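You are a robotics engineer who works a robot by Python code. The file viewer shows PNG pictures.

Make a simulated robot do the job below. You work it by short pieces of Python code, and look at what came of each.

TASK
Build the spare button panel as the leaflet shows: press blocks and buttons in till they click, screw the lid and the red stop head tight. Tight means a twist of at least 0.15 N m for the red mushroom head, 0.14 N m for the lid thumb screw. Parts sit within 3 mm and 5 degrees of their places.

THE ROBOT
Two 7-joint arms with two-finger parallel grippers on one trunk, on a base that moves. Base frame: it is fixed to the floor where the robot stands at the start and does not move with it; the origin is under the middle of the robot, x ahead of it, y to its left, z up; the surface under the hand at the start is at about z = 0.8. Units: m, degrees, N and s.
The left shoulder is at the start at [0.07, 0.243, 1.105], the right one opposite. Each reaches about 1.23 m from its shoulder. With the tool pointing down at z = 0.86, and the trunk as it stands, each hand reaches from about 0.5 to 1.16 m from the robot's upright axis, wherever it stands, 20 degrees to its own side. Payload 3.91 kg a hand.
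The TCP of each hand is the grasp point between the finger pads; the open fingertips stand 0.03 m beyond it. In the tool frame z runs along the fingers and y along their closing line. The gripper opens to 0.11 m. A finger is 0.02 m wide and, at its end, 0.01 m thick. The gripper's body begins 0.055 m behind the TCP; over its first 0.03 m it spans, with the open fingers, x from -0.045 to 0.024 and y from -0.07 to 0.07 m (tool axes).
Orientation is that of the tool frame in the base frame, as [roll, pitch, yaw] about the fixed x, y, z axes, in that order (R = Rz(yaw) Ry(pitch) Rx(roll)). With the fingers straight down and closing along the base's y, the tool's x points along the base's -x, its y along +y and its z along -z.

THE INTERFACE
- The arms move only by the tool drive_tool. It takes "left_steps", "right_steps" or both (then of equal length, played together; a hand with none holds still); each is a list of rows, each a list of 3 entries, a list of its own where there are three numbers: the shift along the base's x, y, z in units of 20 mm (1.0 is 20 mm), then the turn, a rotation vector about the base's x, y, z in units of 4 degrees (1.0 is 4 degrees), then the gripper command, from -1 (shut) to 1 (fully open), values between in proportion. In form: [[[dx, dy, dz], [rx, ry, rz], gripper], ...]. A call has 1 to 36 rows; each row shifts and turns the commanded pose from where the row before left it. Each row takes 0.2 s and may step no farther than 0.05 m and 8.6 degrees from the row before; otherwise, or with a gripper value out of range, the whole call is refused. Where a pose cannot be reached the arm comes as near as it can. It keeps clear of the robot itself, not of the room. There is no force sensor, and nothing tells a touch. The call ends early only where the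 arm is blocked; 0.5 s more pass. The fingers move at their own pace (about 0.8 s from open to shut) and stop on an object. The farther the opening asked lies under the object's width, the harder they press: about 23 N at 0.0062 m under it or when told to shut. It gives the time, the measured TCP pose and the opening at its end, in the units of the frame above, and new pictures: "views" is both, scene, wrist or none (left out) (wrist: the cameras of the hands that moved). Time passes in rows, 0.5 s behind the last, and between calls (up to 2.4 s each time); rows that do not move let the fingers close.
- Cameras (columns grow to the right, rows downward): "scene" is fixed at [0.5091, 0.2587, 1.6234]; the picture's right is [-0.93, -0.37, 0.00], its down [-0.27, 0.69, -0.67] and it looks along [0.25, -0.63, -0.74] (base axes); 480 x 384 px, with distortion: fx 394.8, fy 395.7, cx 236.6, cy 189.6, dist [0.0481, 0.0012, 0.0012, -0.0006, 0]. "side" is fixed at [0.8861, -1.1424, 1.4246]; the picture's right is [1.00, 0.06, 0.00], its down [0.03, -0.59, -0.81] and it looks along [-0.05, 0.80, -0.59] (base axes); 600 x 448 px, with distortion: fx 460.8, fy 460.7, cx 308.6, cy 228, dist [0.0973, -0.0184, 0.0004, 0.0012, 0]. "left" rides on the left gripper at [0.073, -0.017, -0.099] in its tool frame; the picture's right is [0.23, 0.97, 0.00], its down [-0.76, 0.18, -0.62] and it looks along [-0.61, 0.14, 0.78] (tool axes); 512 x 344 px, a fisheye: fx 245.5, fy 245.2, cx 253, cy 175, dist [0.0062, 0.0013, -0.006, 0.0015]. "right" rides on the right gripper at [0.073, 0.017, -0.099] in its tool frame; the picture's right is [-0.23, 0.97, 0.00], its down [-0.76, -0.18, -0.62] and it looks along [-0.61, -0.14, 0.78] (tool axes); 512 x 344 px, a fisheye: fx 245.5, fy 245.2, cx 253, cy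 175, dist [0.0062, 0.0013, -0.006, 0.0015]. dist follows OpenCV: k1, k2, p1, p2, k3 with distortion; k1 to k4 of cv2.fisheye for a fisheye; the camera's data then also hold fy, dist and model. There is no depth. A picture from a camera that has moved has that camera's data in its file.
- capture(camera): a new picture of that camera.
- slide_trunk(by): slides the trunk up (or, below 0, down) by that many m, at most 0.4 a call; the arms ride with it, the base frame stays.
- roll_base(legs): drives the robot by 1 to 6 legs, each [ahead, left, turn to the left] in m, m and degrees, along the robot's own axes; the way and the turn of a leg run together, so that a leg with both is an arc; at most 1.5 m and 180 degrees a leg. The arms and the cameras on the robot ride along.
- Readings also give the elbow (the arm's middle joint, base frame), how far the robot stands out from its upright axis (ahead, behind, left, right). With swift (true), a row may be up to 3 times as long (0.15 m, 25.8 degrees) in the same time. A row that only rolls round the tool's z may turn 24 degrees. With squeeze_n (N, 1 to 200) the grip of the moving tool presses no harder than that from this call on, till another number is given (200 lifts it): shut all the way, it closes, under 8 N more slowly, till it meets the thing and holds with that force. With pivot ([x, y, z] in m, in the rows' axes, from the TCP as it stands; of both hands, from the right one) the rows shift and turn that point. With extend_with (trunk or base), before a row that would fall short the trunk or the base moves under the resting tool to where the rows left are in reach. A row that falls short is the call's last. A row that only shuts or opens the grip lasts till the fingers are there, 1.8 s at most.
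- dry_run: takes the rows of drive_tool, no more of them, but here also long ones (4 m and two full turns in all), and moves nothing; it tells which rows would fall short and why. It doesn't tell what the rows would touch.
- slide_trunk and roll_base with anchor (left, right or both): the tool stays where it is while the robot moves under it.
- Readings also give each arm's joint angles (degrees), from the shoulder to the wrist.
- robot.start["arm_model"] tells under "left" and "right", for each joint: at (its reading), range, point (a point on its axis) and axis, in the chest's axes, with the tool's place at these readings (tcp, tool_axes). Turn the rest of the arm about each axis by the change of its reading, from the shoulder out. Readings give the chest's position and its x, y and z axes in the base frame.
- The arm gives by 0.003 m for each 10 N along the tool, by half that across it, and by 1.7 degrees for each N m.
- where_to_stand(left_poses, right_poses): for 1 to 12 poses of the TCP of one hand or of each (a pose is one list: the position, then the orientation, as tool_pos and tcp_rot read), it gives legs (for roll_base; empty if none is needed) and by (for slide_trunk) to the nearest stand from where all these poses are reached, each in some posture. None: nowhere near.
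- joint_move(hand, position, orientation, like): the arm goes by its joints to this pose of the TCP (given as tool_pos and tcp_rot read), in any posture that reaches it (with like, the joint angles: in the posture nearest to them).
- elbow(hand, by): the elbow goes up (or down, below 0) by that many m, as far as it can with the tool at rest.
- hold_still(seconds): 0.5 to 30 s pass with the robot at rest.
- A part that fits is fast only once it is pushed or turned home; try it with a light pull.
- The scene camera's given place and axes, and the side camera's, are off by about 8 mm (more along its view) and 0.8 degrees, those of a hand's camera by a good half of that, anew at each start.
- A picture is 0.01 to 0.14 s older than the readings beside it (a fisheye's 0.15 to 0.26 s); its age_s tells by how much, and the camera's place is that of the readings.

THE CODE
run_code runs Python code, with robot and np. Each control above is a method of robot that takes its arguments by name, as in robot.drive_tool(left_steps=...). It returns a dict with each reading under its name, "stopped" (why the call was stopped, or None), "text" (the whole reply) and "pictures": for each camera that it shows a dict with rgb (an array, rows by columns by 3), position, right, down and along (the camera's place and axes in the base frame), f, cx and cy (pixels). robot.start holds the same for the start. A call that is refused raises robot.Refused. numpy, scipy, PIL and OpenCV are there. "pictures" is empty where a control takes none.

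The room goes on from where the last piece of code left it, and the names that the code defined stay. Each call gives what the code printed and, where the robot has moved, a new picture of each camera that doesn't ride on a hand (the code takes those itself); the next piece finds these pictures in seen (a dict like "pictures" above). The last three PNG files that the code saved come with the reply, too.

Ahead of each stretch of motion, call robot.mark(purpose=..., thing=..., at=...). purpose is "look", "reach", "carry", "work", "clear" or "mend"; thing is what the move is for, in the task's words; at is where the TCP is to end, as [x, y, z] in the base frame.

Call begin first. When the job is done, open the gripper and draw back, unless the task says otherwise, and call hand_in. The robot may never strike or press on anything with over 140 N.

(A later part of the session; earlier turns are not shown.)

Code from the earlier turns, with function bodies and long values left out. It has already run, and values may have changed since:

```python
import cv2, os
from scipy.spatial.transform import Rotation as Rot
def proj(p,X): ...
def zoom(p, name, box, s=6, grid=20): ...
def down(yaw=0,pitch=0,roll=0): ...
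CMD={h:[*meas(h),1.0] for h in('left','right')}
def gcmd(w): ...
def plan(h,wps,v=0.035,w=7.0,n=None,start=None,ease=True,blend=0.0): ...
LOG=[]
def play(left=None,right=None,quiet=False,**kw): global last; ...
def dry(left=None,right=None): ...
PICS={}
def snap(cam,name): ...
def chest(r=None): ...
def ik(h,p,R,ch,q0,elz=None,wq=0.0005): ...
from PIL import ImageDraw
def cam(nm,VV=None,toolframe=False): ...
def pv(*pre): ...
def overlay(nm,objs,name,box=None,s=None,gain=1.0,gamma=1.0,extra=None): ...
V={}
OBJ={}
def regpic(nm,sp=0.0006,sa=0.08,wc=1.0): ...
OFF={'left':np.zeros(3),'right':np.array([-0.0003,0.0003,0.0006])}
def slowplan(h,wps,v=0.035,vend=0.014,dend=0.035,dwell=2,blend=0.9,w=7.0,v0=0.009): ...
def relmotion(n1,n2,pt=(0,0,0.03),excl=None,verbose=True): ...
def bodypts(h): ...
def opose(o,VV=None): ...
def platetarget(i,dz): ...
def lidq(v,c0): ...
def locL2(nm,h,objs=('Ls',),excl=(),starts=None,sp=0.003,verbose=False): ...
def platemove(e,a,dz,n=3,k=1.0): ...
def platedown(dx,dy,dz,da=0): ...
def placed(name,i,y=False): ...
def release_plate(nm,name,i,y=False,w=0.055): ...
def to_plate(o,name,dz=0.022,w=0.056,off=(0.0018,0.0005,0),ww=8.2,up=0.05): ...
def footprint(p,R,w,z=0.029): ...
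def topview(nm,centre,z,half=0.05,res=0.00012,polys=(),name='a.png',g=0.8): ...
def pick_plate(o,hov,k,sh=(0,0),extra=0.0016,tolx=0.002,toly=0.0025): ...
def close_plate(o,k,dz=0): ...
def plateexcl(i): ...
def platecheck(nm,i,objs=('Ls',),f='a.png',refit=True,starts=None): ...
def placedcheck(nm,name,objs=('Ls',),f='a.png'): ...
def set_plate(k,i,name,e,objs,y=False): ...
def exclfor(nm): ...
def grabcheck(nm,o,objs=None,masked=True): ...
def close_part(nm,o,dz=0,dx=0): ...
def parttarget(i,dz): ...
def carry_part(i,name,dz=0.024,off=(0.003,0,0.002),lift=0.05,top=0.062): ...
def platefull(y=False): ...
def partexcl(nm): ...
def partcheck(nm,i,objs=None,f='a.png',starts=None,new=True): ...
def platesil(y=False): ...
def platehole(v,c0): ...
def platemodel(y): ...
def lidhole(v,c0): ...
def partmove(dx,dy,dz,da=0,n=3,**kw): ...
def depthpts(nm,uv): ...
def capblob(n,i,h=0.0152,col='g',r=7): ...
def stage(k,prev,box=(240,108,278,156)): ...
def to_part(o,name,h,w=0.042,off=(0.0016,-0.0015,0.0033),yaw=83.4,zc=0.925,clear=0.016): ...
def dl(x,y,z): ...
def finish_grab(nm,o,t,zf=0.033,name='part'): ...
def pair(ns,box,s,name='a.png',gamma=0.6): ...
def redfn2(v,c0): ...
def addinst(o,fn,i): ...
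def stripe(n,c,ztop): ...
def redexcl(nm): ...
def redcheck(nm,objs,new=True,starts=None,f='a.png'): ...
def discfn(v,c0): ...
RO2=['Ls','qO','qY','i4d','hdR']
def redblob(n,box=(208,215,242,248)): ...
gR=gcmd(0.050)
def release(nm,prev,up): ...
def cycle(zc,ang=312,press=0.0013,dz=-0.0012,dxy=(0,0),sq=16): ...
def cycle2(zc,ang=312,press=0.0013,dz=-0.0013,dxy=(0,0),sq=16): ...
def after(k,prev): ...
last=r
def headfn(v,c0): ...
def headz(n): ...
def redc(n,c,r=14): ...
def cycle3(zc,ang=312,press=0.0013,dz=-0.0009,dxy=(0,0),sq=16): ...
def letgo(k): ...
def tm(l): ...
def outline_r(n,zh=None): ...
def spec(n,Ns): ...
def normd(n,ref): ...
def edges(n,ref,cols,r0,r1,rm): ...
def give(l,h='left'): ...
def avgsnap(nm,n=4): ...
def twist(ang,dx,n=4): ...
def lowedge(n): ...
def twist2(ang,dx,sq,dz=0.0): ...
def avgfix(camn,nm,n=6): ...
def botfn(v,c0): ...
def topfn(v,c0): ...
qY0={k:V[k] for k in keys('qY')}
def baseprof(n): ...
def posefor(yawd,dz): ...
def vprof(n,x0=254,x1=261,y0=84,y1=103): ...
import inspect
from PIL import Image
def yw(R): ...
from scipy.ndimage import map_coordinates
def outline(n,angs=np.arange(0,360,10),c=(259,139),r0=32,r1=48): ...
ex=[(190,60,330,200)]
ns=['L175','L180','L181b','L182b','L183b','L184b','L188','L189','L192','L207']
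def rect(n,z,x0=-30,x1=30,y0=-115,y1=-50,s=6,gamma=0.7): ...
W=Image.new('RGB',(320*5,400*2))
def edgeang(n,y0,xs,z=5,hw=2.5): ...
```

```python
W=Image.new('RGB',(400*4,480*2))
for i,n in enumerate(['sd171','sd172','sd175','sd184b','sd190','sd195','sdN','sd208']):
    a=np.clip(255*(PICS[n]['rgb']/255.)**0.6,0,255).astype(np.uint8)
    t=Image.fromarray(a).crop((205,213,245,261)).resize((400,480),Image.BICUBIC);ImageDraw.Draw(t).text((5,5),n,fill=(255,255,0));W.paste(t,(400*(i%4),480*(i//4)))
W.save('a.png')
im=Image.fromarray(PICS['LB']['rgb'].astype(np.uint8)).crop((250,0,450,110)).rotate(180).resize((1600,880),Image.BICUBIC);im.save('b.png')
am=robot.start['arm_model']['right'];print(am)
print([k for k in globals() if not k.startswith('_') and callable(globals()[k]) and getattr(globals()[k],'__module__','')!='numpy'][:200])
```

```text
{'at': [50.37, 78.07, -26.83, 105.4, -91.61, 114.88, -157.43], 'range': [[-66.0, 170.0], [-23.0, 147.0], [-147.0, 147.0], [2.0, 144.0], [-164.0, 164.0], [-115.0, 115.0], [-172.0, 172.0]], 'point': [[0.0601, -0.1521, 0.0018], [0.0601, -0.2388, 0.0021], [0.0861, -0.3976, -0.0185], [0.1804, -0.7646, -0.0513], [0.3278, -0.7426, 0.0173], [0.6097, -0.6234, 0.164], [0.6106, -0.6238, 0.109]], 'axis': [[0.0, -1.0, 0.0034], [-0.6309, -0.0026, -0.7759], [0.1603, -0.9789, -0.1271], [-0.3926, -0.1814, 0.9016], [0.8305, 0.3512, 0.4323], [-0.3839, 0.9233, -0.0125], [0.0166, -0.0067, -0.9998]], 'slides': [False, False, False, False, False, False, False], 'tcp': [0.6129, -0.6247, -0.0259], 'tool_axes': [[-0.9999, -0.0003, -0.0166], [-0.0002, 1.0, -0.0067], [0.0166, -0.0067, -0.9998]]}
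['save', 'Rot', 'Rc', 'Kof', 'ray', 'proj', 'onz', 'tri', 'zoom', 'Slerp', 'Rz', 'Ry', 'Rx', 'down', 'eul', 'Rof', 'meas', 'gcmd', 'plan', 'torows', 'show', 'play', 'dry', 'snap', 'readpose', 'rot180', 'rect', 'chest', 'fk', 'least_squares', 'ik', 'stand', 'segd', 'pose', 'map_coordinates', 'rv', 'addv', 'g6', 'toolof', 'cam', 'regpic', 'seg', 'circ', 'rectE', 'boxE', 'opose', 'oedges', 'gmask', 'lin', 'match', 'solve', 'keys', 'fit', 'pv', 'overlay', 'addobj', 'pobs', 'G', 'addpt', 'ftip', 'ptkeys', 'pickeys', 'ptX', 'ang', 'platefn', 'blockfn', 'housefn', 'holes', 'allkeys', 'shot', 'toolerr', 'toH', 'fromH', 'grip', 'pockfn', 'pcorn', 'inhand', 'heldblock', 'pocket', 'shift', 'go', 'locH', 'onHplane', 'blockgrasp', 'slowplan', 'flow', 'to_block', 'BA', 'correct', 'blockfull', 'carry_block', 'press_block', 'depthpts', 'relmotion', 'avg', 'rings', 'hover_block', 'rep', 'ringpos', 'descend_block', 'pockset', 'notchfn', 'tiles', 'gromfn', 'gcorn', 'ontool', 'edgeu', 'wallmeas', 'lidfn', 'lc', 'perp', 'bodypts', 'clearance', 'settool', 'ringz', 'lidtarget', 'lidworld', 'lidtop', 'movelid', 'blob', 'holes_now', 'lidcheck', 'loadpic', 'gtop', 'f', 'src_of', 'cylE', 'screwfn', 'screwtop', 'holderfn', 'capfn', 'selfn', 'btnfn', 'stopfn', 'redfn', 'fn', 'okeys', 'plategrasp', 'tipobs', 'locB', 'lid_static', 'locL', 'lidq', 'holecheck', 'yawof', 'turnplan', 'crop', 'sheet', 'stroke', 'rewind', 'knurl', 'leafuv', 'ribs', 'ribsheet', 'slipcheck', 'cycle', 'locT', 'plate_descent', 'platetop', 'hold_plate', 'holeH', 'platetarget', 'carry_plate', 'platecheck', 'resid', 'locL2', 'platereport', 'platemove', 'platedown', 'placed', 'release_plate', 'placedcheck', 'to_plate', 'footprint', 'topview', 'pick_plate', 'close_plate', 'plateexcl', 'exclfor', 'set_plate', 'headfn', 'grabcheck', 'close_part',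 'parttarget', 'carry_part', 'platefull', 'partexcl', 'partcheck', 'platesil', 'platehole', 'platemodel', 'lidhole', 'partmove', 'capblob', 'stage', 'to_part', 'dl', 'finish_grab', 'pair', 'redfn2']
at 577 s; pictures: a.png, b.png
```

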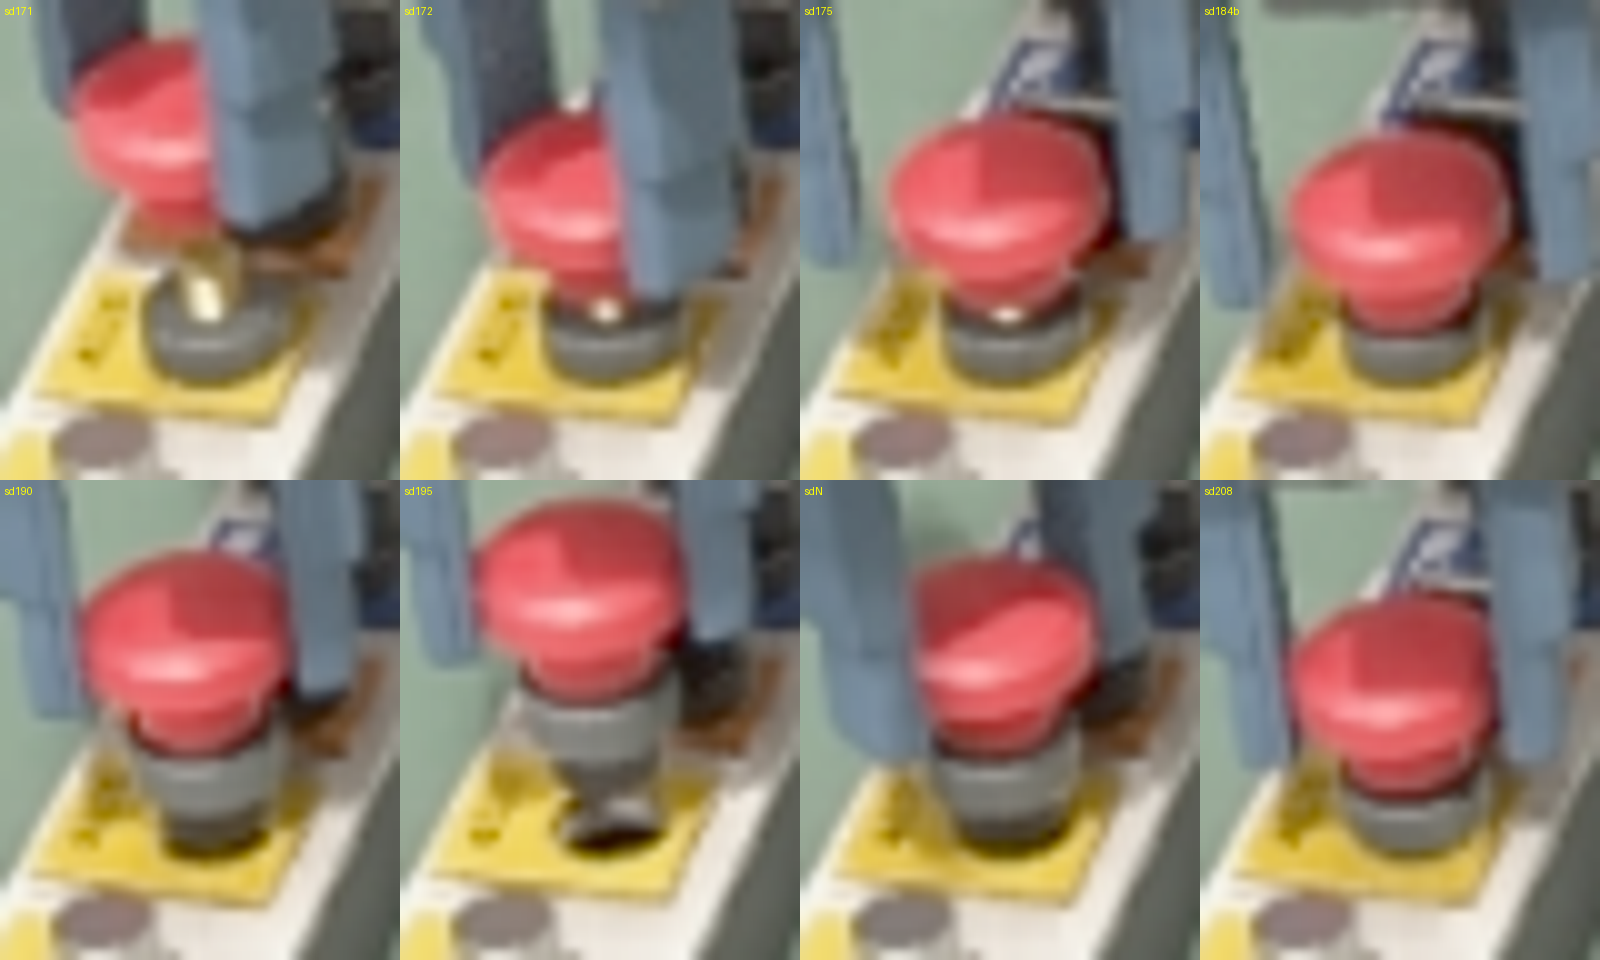

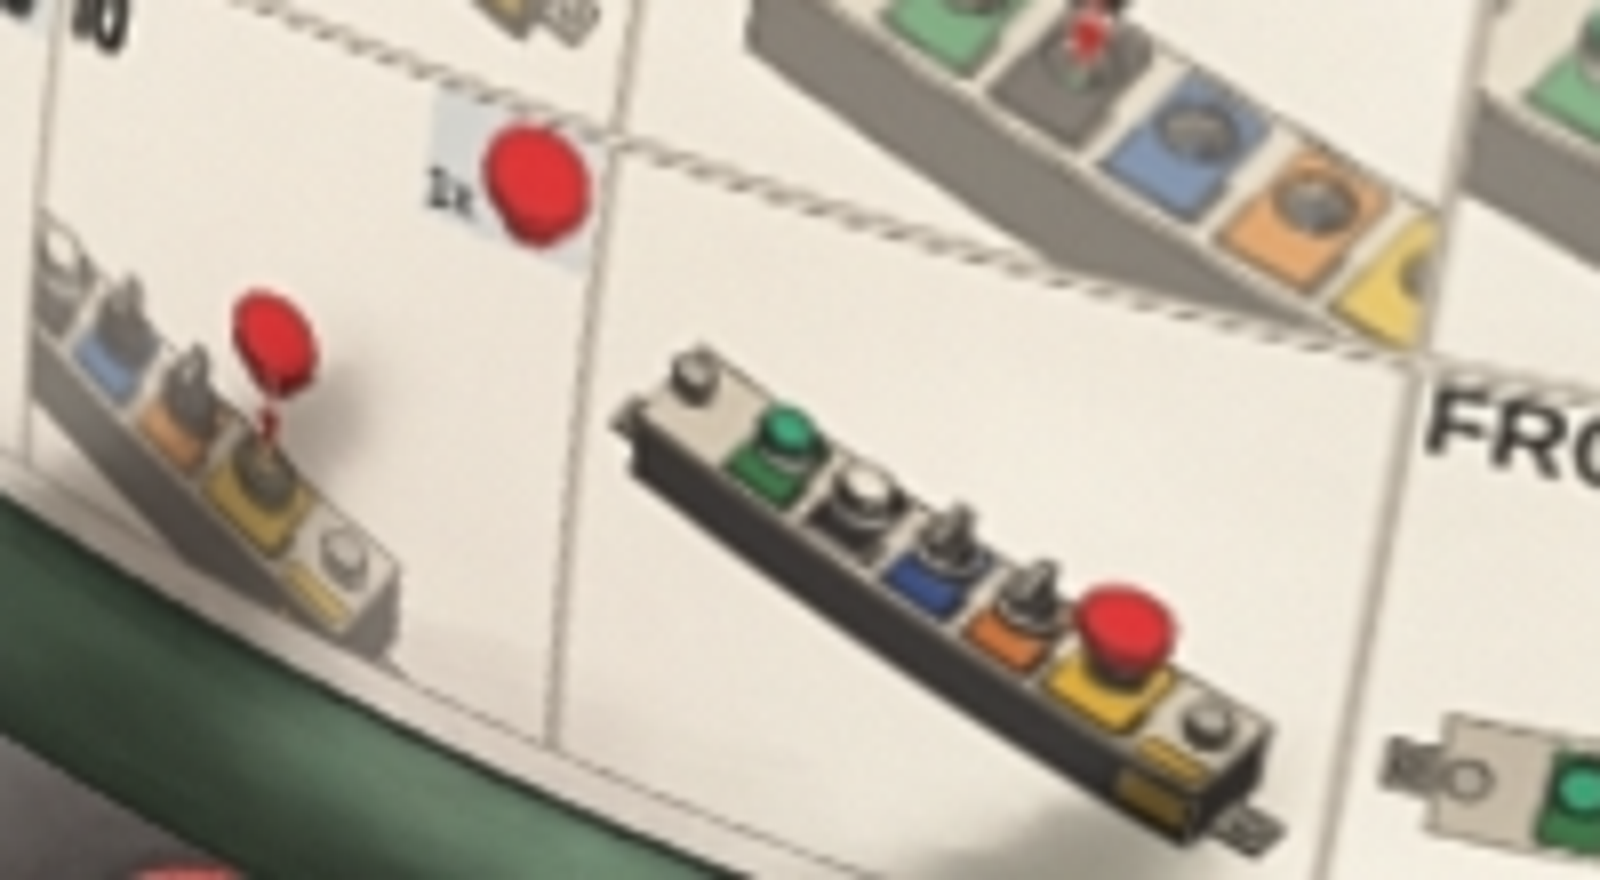

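```python
p,Rc_,g=CMD['left']
top=p+[0,0,0.0135];back=p+[-0.0001,0.0002,0.0085]
robot.mark(purpose='mend',thing='stop base with red head',at=[float(x) for x in top])
pl=[(p+[0,0,z],Rc_,g) for z in(0.0005,0.003,0.0075,0.0115,0.0135)]
play(left=pl+[pl[-1]]*2,squeeze_n=200)
avgsnap('L209',4);avgfix('side','sd209',4)
redcheck('L209',RO2,new=False)
print(lowedge('L208').mean(),lowedge('L209').mean());baseprof('sd209')
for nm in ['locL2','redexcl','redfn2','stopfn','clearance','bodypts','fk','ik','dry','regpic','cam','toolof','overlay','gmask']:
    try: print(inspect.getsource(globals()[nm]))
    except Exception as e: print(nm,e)
```

```text
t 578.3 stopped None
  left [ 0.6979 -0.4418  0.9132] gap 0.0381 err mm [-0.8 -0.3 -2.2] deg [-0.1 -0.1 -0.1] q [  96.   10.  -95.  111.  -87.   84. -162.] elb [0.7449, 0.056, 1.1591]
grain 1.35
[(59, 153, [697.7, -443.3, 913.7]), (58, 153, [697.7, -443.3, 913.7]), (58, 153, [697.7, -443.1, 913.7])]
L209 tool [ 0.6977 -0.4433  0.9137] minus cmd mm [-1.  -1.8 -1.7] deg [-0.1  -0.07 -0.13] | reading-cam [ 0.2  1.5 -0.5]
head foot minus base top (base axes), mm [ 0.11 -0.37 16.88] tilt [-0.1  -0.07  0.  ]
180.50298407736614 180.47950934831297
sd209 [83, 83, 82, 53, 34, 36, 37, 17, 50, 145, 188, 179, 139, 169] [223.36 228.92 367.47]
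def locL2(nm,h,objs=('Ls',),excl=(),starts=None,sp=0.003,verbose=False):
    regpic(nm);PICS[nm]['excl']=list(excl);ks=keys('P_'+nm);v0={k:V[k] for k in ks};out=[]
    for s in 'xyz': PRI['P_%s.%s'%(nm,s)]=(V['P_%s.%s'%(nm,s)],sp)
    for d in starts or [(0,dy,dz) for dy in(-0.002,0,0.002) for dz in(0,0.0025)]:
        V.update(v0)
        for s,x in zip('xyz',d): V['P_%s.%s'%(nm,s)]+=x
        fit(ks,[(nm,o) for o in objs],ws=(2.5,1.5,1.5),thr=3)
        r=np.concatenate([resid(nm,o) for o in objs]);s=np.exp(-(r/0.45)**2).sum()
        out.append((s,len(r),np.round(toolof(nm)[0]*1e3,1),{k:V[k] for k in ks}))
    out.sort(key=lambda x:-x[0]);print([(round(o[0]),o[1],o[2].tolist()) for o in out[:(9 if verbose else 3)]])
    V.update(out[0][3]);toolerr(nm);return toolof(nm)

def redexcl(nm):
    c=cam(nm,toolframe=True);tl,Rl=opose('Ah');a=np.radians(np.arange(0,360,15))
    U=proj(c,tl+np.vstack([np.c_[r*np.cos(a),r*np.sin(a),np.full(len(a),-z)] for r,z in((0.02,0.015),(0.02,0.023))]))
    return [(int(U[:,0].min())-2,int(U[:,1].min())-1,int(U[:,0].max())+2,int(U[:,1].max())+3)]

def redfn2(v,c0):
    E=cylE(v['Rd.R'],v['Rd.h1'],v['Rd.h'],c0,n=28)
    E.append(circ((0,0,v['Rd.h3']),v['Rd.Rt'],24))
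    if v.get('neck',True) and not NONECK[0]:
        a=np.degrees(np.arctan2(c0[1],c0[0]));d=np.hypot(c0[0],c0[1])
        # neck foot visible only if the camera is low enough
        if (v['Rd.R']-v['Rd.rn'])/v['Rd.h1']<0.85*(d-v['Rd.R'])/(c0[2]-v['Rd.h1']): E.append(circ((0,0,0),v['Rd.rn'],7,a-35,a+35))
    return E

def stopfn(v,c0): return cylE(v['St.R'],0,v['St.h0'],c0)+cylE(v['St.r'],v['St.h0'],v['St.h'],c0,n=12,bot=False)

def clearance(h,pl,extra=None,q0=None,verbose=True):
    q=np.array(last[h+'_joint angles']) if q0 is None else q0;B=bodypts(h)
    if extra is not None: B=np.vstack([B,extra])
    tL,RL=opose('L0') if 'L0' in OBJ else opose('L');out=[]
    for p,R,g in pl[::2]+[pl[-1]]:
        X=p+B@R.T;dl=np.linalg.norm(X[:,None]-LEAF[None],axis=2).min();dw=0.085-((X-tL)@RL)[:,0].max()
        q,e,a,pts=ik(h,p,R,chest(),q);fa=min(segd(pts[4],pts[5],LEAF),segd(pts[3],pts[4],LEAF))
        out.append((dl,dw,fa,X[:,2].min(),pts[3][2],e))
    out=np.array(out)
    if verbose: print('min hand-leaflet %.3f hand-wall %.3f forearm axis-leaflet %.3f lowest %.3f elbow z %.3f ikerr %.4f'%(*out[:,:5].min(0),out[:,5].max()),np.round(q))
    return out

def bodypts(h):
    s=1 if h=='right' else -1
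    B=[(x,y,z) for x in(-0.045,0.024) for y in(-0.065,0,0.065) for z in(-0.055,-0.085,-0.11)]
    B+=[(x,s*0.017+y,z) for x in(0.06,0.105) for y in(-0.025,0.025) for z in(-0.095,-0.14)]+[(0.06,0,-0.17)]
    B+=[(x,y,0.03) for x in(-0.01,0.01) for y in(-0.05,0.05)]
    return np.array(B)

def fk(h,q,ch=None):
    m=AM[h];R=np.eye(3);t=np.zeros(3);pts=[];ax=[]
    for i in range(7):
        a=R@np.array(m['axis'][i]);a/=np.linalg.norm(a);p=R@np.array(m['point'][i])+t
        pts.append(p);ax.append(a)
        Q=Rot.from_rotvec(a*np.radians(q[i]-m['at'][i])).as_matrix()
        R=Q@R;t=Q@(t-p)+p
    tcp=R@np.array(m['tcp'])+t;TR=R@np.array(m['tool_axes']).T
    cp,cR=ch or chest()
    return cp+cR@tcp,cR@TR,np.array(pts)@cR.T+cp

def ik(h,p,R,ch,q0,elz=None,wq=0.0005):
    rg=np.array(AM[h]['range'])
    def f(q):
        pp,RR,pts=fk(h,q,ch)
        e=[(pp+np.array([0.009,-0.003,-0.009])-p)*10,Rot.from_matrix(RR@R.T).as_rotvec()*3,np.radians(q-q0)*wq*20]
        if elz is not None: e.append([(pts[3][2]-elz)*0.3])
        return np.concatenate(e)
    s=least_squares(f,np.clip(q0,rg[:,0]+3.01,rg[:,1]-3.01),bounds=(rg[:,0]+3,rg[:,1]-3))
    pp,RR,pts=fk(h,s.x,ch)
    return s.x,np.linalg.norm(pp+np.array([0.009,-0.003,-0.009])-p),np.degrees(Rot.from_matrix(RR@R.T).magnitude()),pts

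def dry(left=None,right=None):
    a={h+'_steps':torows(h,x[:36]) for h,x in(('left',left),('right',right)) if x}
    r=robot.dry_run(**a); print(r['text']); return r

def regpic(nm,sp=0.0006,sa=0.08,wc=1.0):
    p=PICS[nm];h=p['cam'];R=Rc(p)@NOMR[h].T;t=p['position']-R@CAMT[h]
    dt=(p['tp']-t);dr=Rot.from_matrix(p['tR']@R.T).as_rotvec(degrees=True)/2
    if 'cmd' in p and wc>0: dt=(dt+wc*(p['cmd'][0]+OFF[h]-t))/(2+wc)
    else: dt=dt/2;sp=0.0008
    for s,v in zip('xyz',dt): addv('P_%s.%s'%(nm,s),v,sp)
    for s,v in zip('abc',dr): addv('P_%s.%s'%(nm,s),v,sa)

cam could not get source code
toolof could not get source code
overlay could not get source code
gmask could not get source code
at 578 s; pictures: scene, side, a.png
```

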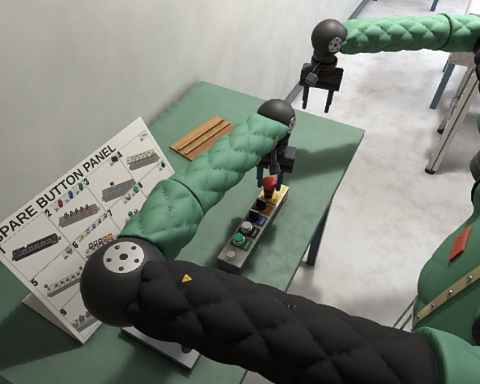

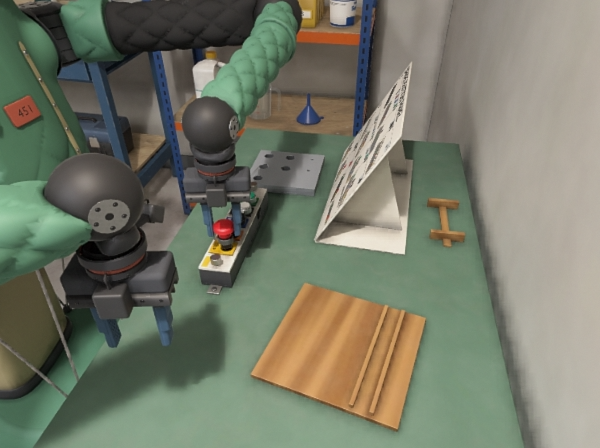

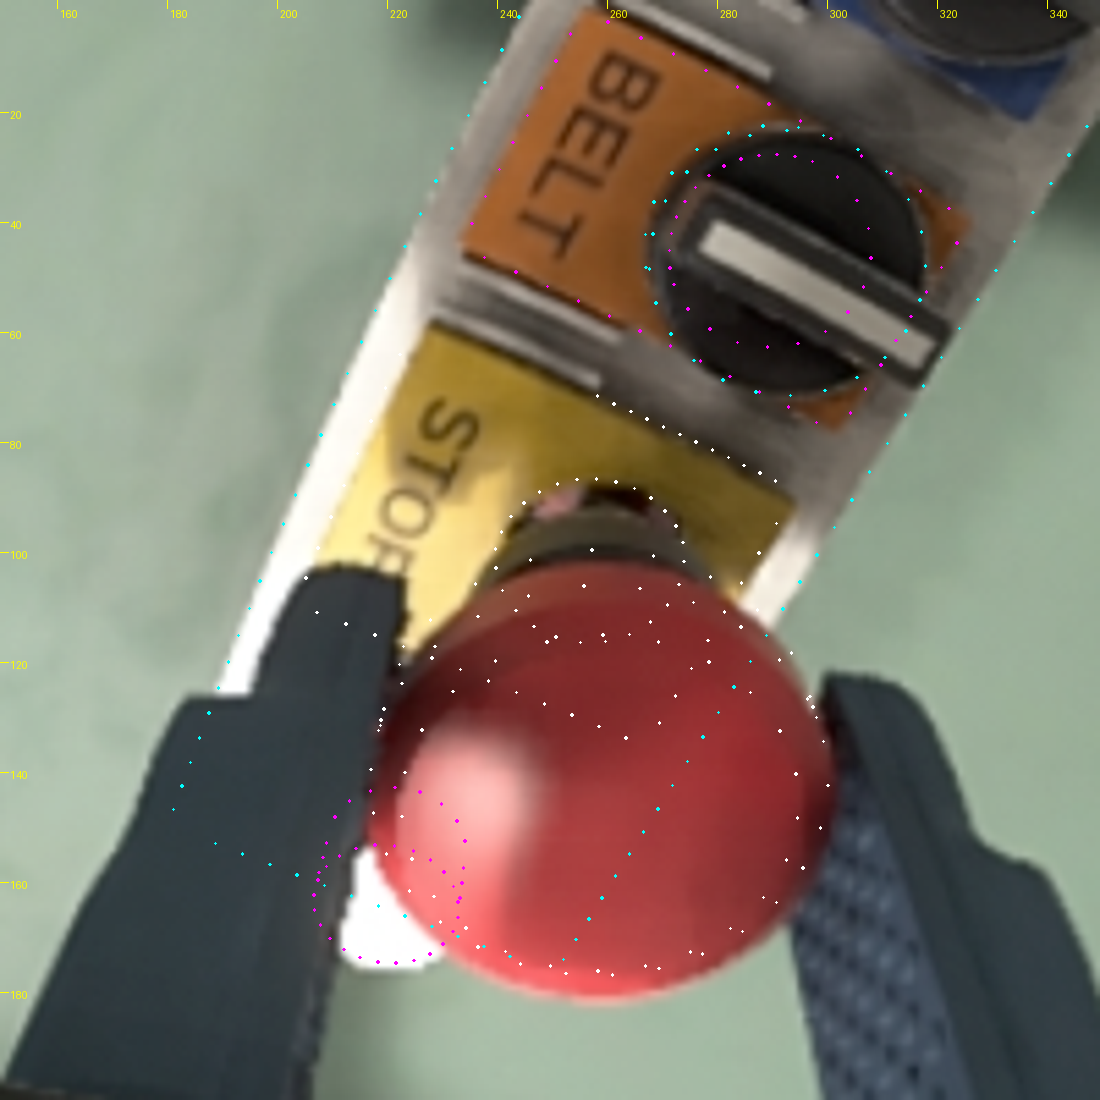

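```python
tL,RL=opose('Ls');cS,RS=opose('iS');print(cS,{k:round(V[k]*1e3,2) for k in V if k.startswith('St.') or k.startswith('Rd.')})
print(OFF, list(OBJ.keys()))
ey=RL[:,1];ez=np.array([0,0,1.]);ex=RL[:,0]
def sideR(th):
    z=ey*np.cos(np.radians(th))-ez*np.sin(np.radians(th));x=ez*np.cos(np.radians(th))+ey*np.sin(np.radians(th));return np.c_[x,np.cross(z,x),z]
TH=6;Rh=sideR(TH)
def sidepose(past,zlow,th=TH):
    R=sideR(th);tip=np.r_[cS[:2],zlow]+ey*past   # lower corner of the finger ends
    return tip-R@np.array([-0.01,0,0.03]),R
pg,_=sidepose(0.006,0.8512);print(pg,Rot.from_matrix(Rh).as_euler('xyz',degrees=True))
pre=pg-ey*0.075+ez*0.018
g40=gcmd(0.040)
pl=plan('right',[(pre,Rh,g40)],v=0.035,w=7.5)
print(len(pl));r=dry(right=pl+plan('right',[(pg,Rh,g40)],n=5,start=pl[-1]))
q=np.array(last['right_joint angles'])
for p_,R_,g_ in pl[::2]+[pl[-1],(pg,Rh,0)]:
    q,e,a,pts=ik('right',p_,R_,chest(),q);B=p_+bodypts('right')@R_.T
    print(np.round(p_,3),np.round(q),round(e,4),'elbow',np.round(pts[3],3),'wrist',np.round(pts[5],3),'lowest',round(B[:,2].min(),3))
for o in OBJ:
    if o.startswith('hd') or o.startswith('i'): print(o,np.round((opose(o)[0]-tL)@RL*1e3,1))
```

```text
[ 0.6979 -0.4441  0.8497] {'St.R': np.float64(14.29), 'St.h0': np.float64(9.89), 'St.r': np.float64(5.08), 'St.h': np.float64(22.79), 'Rd.h': np.float64(22.94), 'Rd.R': np.float64(20.0), 'Rd.h1': np.float64(15.04), 'Rd.h3': np.float64(25.94), 'Rd.Rt': np.float64(16.99), 'Rd.rn': np.float64(11.36)}
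{'left': array([0., 0., 0.]), 'right': array([0.0003, 0.    , 0.0002])} ['pt_tA', 'pt_tB', 'pt_tC', 'pt_tD', 'pt_HA', 'pt_HB', 'pt_HC', 'pt_HD', 'pt_GA', 'pt_GB', 'pt_GC', 'pt_GD', 'pt_hR', 'pt_hL', 'pt_S1', 'pt_S2', 'pt_Gr', 'pt_LBR', 'pt_LBL', 'pt_redT', 'pt_b1T', 'pt_g1T', 'pt_g2T', 'pt_b2T', 'tool', 'tray', 'pY', 'pG', 'pK', 'pO', 'bR', 'bB1', 'bG1', 'bG2', 'bB2', 'H', 'K', 'held', 'rail1', 'rail2', 's5', 'Hh', 'K1', 'K12', 'K123', 'Hn', 'G', 'wall', 'L', 'Lh', 'L0', 'Lw', 'Gs', 'B', 'S1', 'S2', 'bGr', 'bWh', 'seA', 'seB', 'stp', 'red', 'Sh', 'Ls', 'Ph', 'qG', 'pB', 'qK', 'qB', 'qO', 'hdL', 'hdR', 'qY', 'Ah', 'lh1', 'lh2', 'lh3', 'lh4', 'lh5', 'iG', 'iW', 'i3', 'i4', 'iS', 'i4d', 'iSd', 'iR', 'i4b', 'i4t', 'iSb']
[ 0.6955 -0.4668  0.8643] [180.     -84.      83.7619]
14
every row is in reach
[ 0.656 -0.739  0.968] [ 99.  90. -92. 129. -83.  95. -56.] 0.0 elbow [ 0.235 -1.023  1.111] wrist [ 0.647 -0.744  1.166] lowest 0.937
[ 0.66  -0.711  0.955] [ 98.  91. -93. 128. -76.  86. -57.] 0.0 elbow [ 0.23  -1.023  1.109] wrist [ 0.65  -0.754  1.149] lowest 0.923
[ 0.666 -0.677  0.941] [ 96.  91. -95. 127. -67.  74. -59.] 0.0 elbow [ 0.226 -1.023  1.106] wrist [ 0.653 -0.763  1.117] lowest 0.908
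[ 0.671 -0.643  0.926] [ 94.  91. -98. 127. -56.  63. -65.] 0.0 elbow [ 0.226 -1.023  1.103] wrist [ 0.655 -0.767  1.076] lowest 0.895
[ 0.677 -0.609  0.912] [  91.   90. -101.  126.  -43.   53.  -75.] 0.0 elbow [ 0.235 -1.023  1.1  ] wrist [ 0.657 -0.763  1.027] lowest 0.885
[ 0.682 -0.575  0.897] [  86.   88. -103.  125.  -25.   45.  -91.] 0.0 elbow [ 0.255 -1.021  1.095] wrist [ 0.657 -0.75   0.971] lowest 0.872
[ 0.686 -0.547  0.885] [  81.   85. -104.  125.   -7.   42. -108.] 0.0 elbow [ 0.281 -1.018  1.085] wrist [ 0.658 -0.731  0.921] lowest 0.848
[ 0.687 -0.541  0.882] [  80.   84. -104.  124.   -3.   42. -112.] 0.0 elbow [ 0.288 -1.017  1.082] wrist [ 0.658 -0.726  0.911] lowest 0.843
[ 0.695 -0.467  0.864] [  77.   77. -103.  126.   -0.   33. -115.] 0.0 elbow [ 0.351 -1.001  1.063] wrist [ 0.666 -0.652  0.893] lowest 0.825
hdL [ -0.  132.7   0. ]
hdR [   0.  -132.7    0. ]
iG [ 6.  84.   3.9]
iW [ 6. 42.  5.]
i3 [ 6. -0.  5.]
i4 [  6. -42.   5.]
iS [  6.  -86.2   5. ]
i4d [  6. -42.   5.]
iSd [  6.  -86.2   5. ]
iR [  6.9 -86.8  18.3]
i4b [  6. -42.   5.]
i4t [  6. -42.   5.]
iSb [  6.  -86.2   5. ]
at 578 s; pictures: scene, side
```

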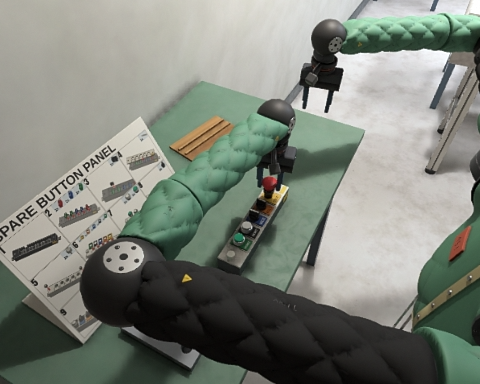

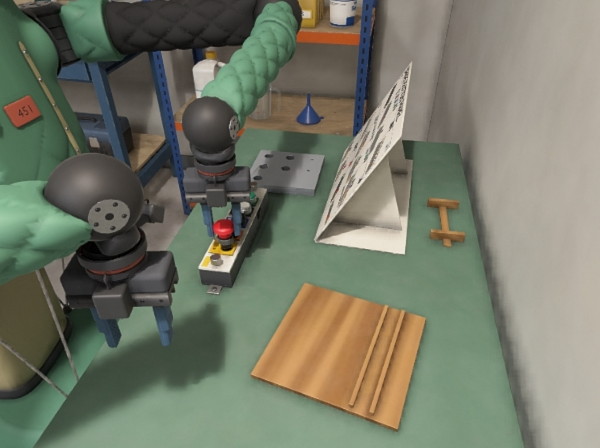

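```python
p,Rc_,g=CMD['left']
tgt=np.array([p[0]-0.0004,p[1]+0.0001,0.8966])
robot.mark(purpose='mend',thing='stop base with red head',at=[float(x) for x in tgt])
pl=[(p+(tgt-p)*np.array([min(1,4*k),min(1,4*k),k]),Rc_,g) for k in(0.08,0.2,0.33,0.46,0.62,0.8,0.94,1.0)]
play(left=pl+[pl[-1]]*2)
avgsnap('L210',4);avgfix('side','sd210',4)
redcheck('L210',RO2,new=False)
print(lowedge('L209').mean(),lowedge('L210').mean());baseprof('sd210')
```

```text
t 580.4 stopped None
  left [ 0.6978 -0.4415  0.8967] gap 0.0381 err mm [-0.5 -0.1  0.1] deg [-0.   0.  -0.1] q [  95.   10.  -96.  111.  -88.   83. -162.] elb [0.7504, 0.0578, 1.1456]
grain 5.43
[(61, 157, [697.6, -443.3, 895.7]), (60, 157, [697.6, -443.4, 895.8]), (58, 153, [697.6, -442.0, 896.3])]
L210 tool [ 0.6976 -0.4433  0.8957] minus cmd mm [-0.7 -1.9 -0.9] deg [ 0.06  0.   -0.18] | reading-cam [0.2 1.8 1. ]
head foot minus base top (base axes), mm [-0.   -0.34 -1.1 ] tilt [ 0.06  0.   -0.  ]
180.47950934831297 180.4037759117165
sd210 [39, 33, 40, 36, 31, 81, 71, 65, 60, 73, 154, 161, 139, 155] [224.36 235.22 376.18]
at 580 s; pictures: scene, side, a.png
```

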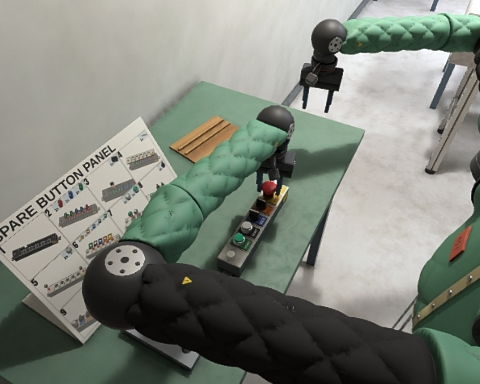

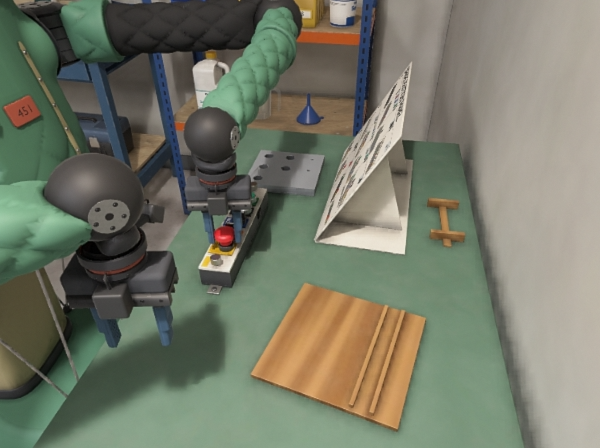

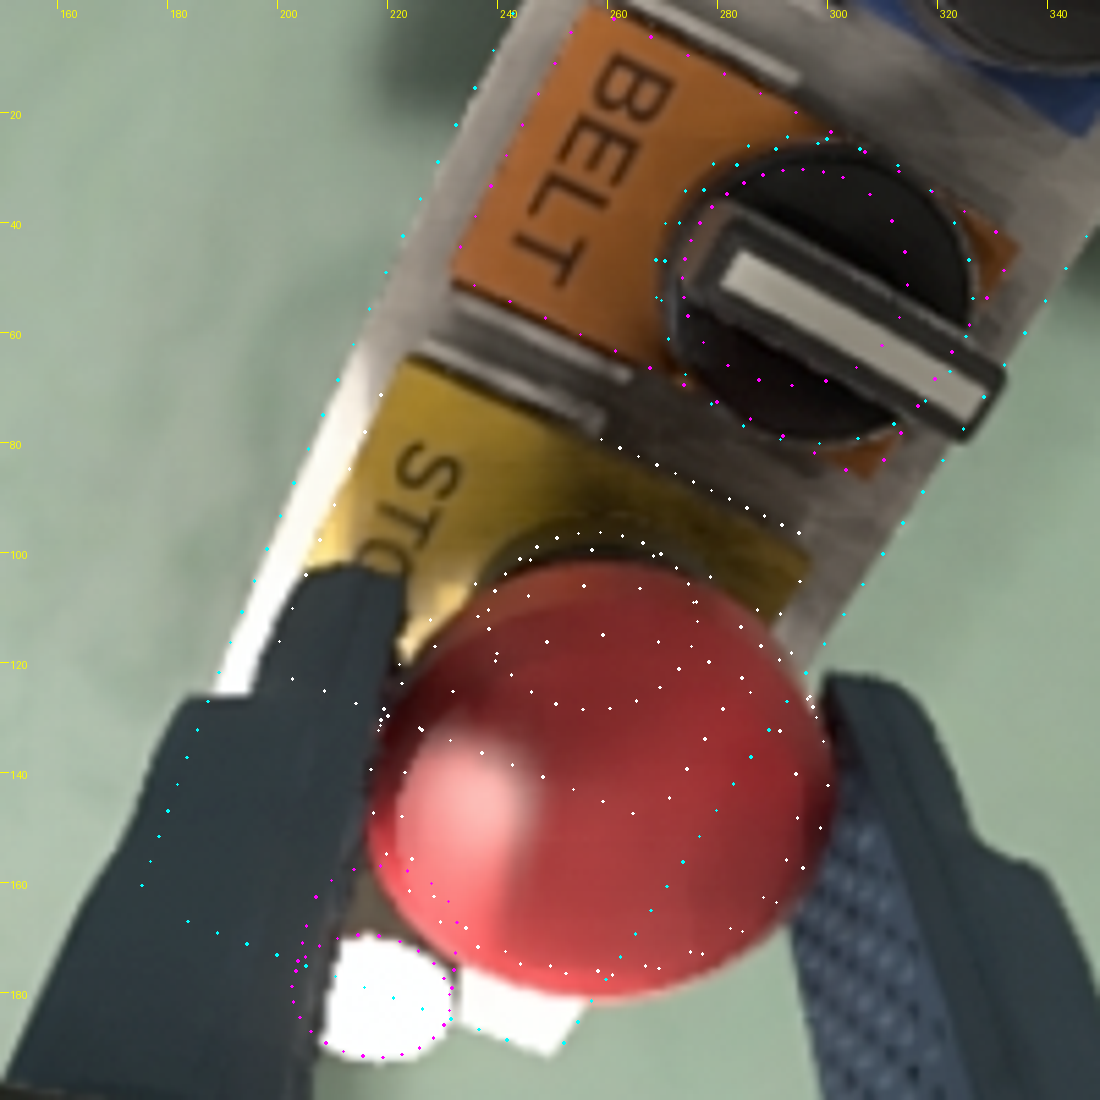

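```python
dA=RL@np.array([6,46.5,0]);dA/=np.linalg.norm(dA);print(dA)
def sideR(th):
    z=dA*np.cos(np.radians(th))-ez*np.sin(np.radians(th));x=ez*np.cos(np.radians(th))+dA*np.sin(np.radians(th));return np.c_[x,np.cross(z,x),z]
def sidepose(past,zlow,th=TH):
    R=sideR(th);tip=np.r_[cS[:2],zlow]+dA*past
    return tip-R@np.array([-0.01,0,0.03]),R
pg,Rh=sidepose(0.006,0.8512);pre=pg-dA*0.042+ez*0.014;print(pg,pre)
p,Rc_,g=CMD['left']
up=p+[0,0,0.045]
robot.mark(purpose='mend',thing='stop base',at=[float(x) for x in up])
play(left=[(p,Rc_,gR)],quiet=True)
avgsnap('L211',3);avgfix('side','sd211',4);avgfix('scene','sc211',4)
plL=plan('left',[(p+[0,0,0.02],down(-68),gR),(up,down(-13.6),gR)],n=11,blend=0.5)
plR=slowplan('right',[(pre-dA*0.05+ez*0.02,sideR(16),g40),(pre,Rh,g40)],v=0.035,w=7.5,vend=0.016,dend=0.03,dwell=2)
print(len(plL),len(plR));r=dry(left=plL+[plL[-1]]*(len(plR)-len(plL)),right=plR)
print(np.round([ (p_+bodypts('right')@R_.T)[:,2].min() for p_,R_,g_ in plR],3))
if 'every row is in reach' in r['text']:
    robot.mark(purpose='mend',thing='stop base',at=[float(x) for x in pre])
    play(left=plL,right=plR)
    avgsnap('L212',3);avgfix('side','sd212',4)
    def avgsnapR(nm,n=4):
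        A=[snap('right',nm)['rgb'].astype(float) for i in range(n)];PICS[nm]['rgb']=np.mean(A,0).round().astype(np.uint8);PICS[nm]['f32']=np.mean(A,0);regpic(nm)
    avgsnapR('R212')
    Image.fromarray(PICS['R212']['rgb']).resize((1536,1032),Image.LANCZOS).save('a.png')
    Image.fromarray(PICS['L212']['rgb']).resize((1536,1032),Image.LANCZOS).save('b.png')
print(redc('sd211',(224,234)))
```

```text
[0.235 0.972 0.   ]
[ 0.6926 -0.4662  0.8643] [ 0.6827 -0.5071  0.8783]
grain 2.65
11 17
every row is in reach
[0.935 0.927 0.919 0.912 0.906 0.9   0.895 0.891 0.887 0.884 0.871 0.858
 0.85  0.844 0.839 0.839 0.839]
t 584.7 stopped None
  left [ 0.6978 -0.4413  0.94  ] gap 0.0502 err mm [-0.5  0.1 -1.6] deg [ 0.   0.2 -0.1] q [ 99.  10. -95. 111. -83.  83. -93.] elb [0.7429, 0.0551, 1.1866]
grain 2.23
[225.25 234.97 397.39]
at 585 s; pictures: scene, side, a.png, b.png
```

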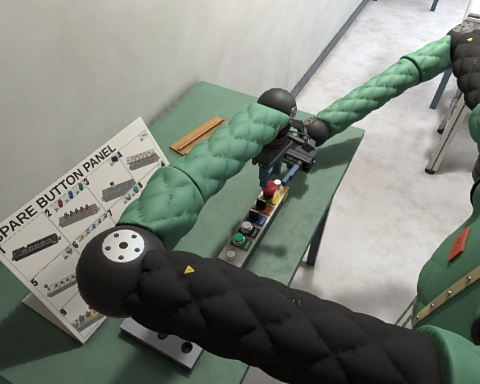

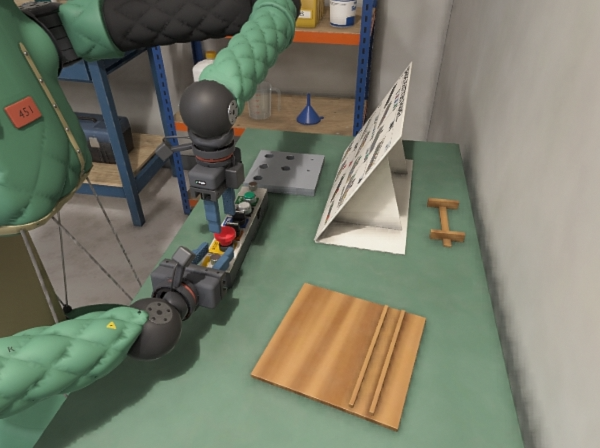

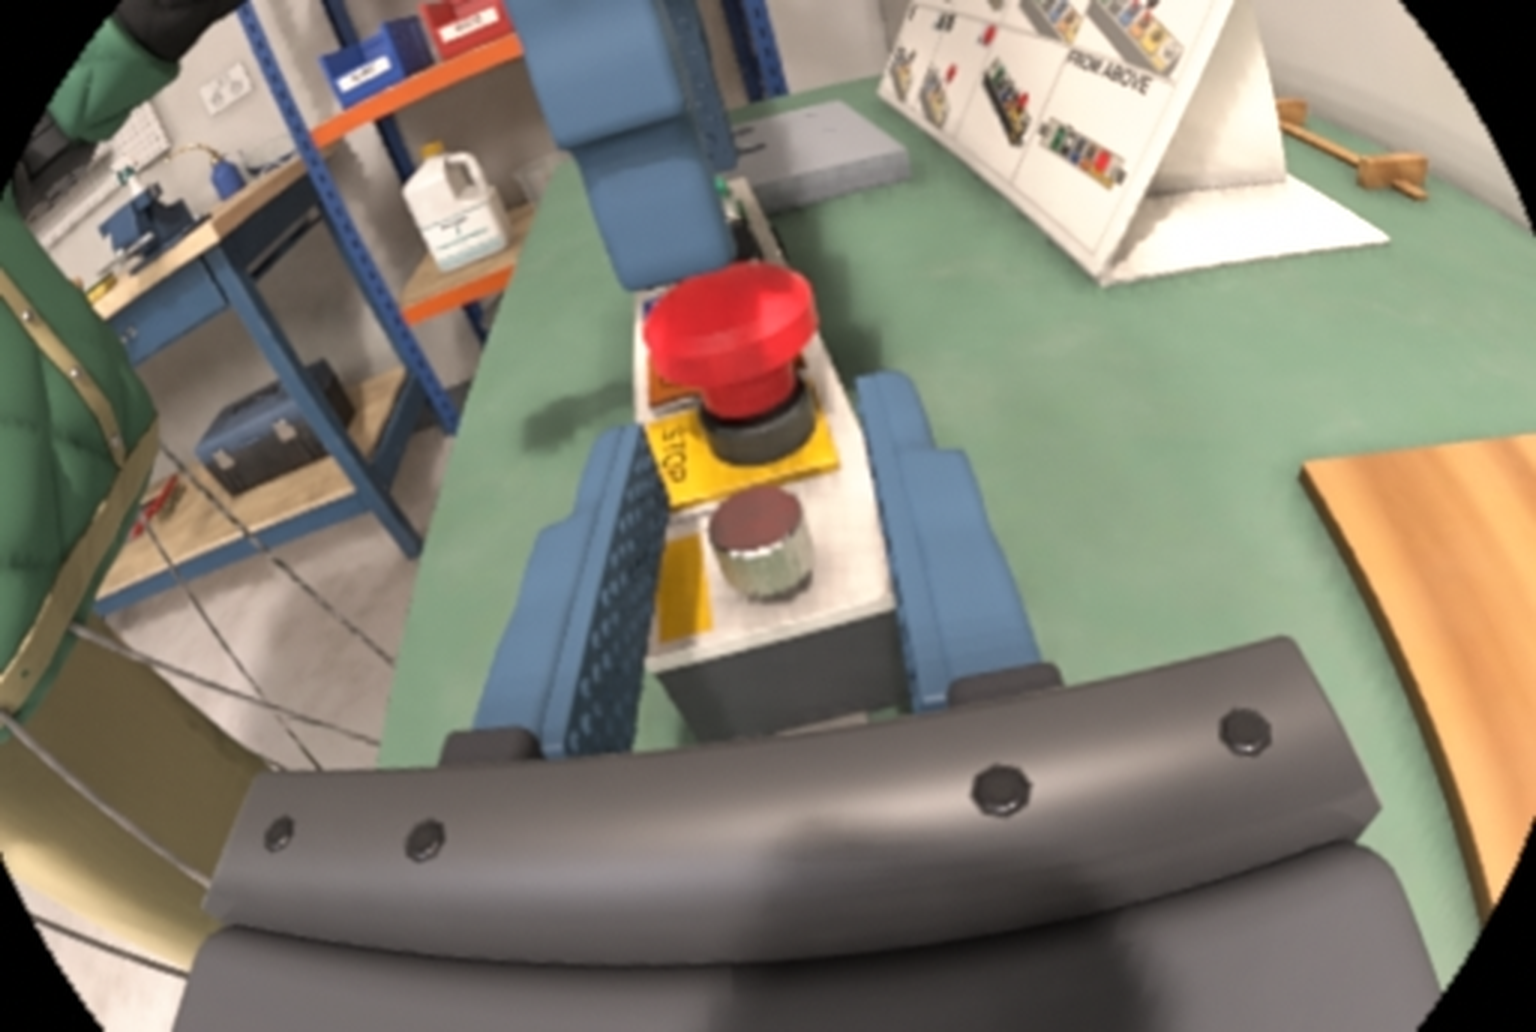

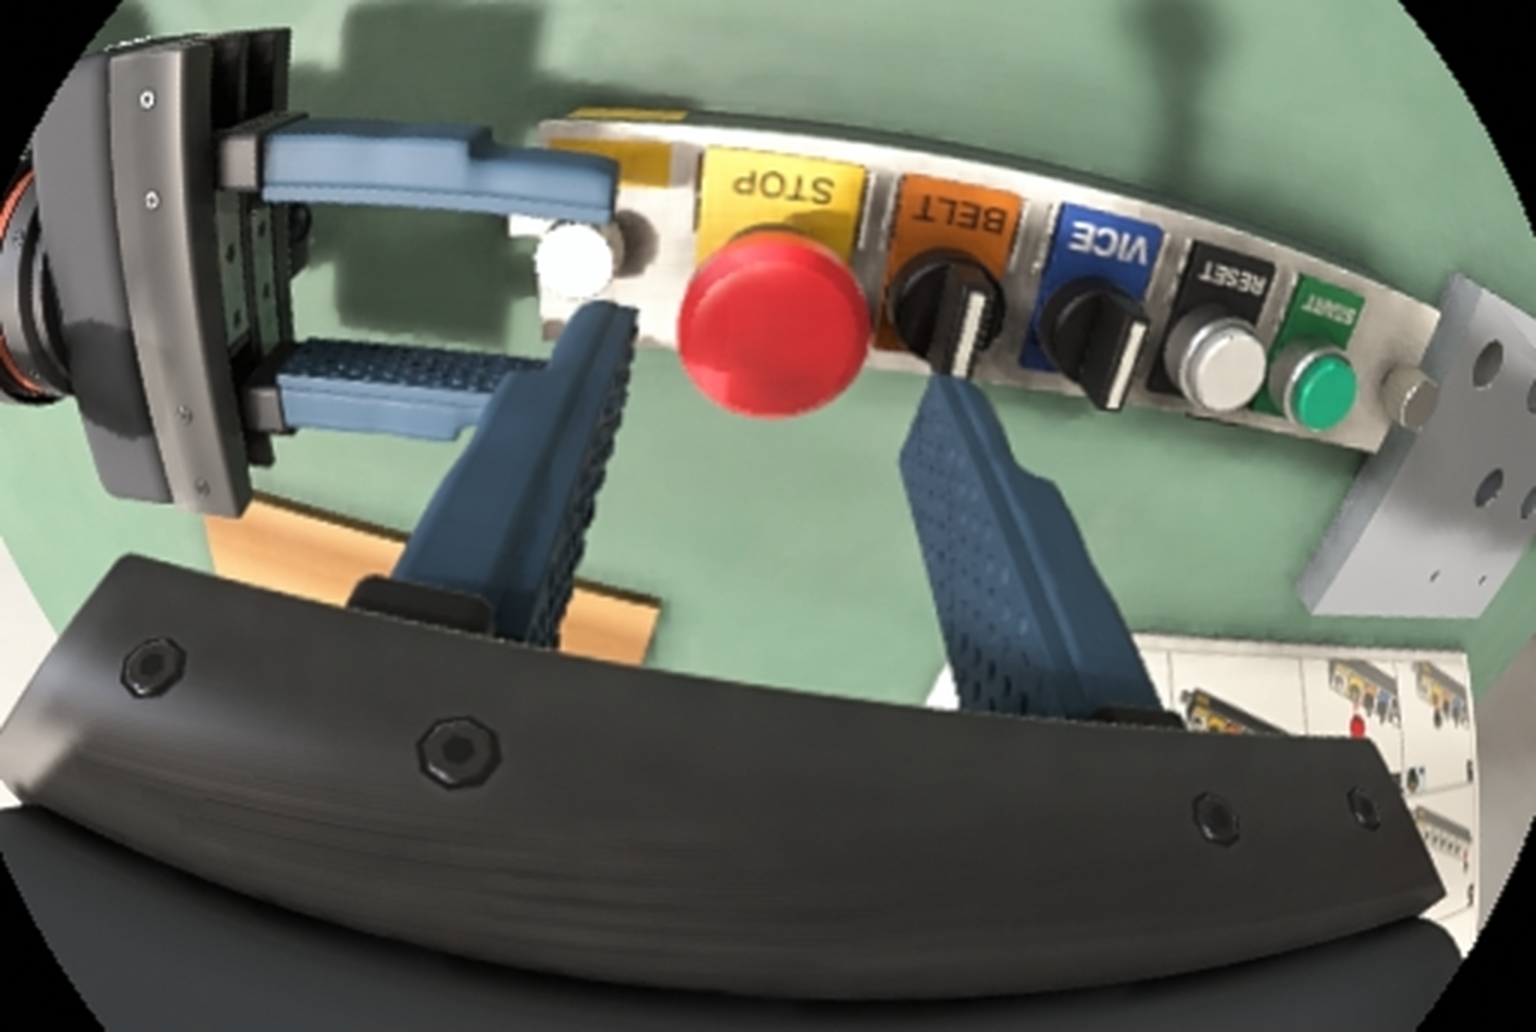

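```python
print(last['text'])
st=[(dx,dy,dz) for dx in(-0.001,0.002) for dy in(-0.002,0,0.002) for dz in(-0.002,0,0.002)]
t,R=locL2('R212','right',objs=['Ls','qY','hdR','iSd'],excl=[(165,0,250,98),(212,86,275,135)],starts=st,verbose=True)
overlay('R212',['Ls','qY','hdR','iSd','iR','qO'],'a.png',(185,70,325,250),6,gamma=0.8)
zoom(np.clip(255*(PICS['R212']['f32']/255)**0.6,0,255),'b.png',(210,82,285,165),14,10)
t2,R2=locL2('L212','left',objs=['Ls','qO','qY','i4d','qB'],excl=[(0,0,210,175),(222,75,294,142)],starts=[(0,-0.002,0),(-0.001,-0.002,-0.0015),(0,0,0),(-0.001,-0.001,-0.001)])
overlay('L212',['Ls','qY','hdR','iR','qO','i4d'],'c.png',(130,20,380,170),6,gamma=0.8)
```

```text
time_s: 584.7
left_tool_pos: [0.6978, -0.4413, 0.94]
left_tcp_rot: [-180.0, -0.2, 166.3]
left_finger_gap: 0.0502
left_joint angles: [99.1, 9.9, -95.2, 110.7, -83.0, 83.4, -93.3]
left_elbow: [0.7429, 0.0551, 1.1866]
right_tool_pos: [0.6868, -0.5091, 0.8774]
right_tcp_rot: [-178.2, -84.0, 74.8]
right_finger_gap: 0.04
right_joint angles: [83.6, 83.2, -109.6, 128.9, 4.7, 30.1, -119.0]
right_elbow: [0.2998, -1.0167, 1.0814]
left joints allow a turn about the tool's z of: [70.0, -300.0]
right joints allow a turn about the tool's z of: [300.0, -50.0]
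trunk travel left (down, up): [-0.55, 0.39]
robot x, y, heading: [0.1394, -0.2361, -0.3]
stands out: [0.688, 0.27, 0.368, 0.866]
chest position: [0.1471, -0.2425, 1.1036]
chest axes: [[0.9999, -0.0071, -0.008], [0.0072, 1.0, 0.0045], [0.008, -0.0045, 1.0]]
[(78, 150, [686.9, -509.5, 879.1]), (77, 150, [686.9, -509.4, 878.9]), (77, 150, [686.9, -509.5, 879.0]), (71, 143, [687.1, -512.7, 878.7]), (68, 146, [686.7, -508.9, 877.8]), (68, 147, [686.8, -509.0, 877.9]), (63, 148, [686.9, -508.0, 878.4]), (63, 148, [686.9, -508.0, 878.4]), (62, 153, [686.2, -509.5, 879.1])]
R212 tool [ 0.6869 -0.5095  0.8791] minus cmd mm [ 4.2 -2.5  0.8] deg [-0.01  0.18 -0.03] | reading-cam [-0.1  0.4 -1.7]
[(158, 275, [697.3, -444.0, 938.6]), (156, 275, [697.3, -444.0, 938.6]), (141, 262, [697.6, -440.9, 938.6])]
L212 tool [ 0.6973 -0.444   0.9386] minus cmd mm [-1.  -2.6 -3. ] deg [ 0.04  0.24 -0.1 ] | reading-cam [0.5 2.7 1.4]
at 585 s; pictures: a.png, b.png, c.png
```

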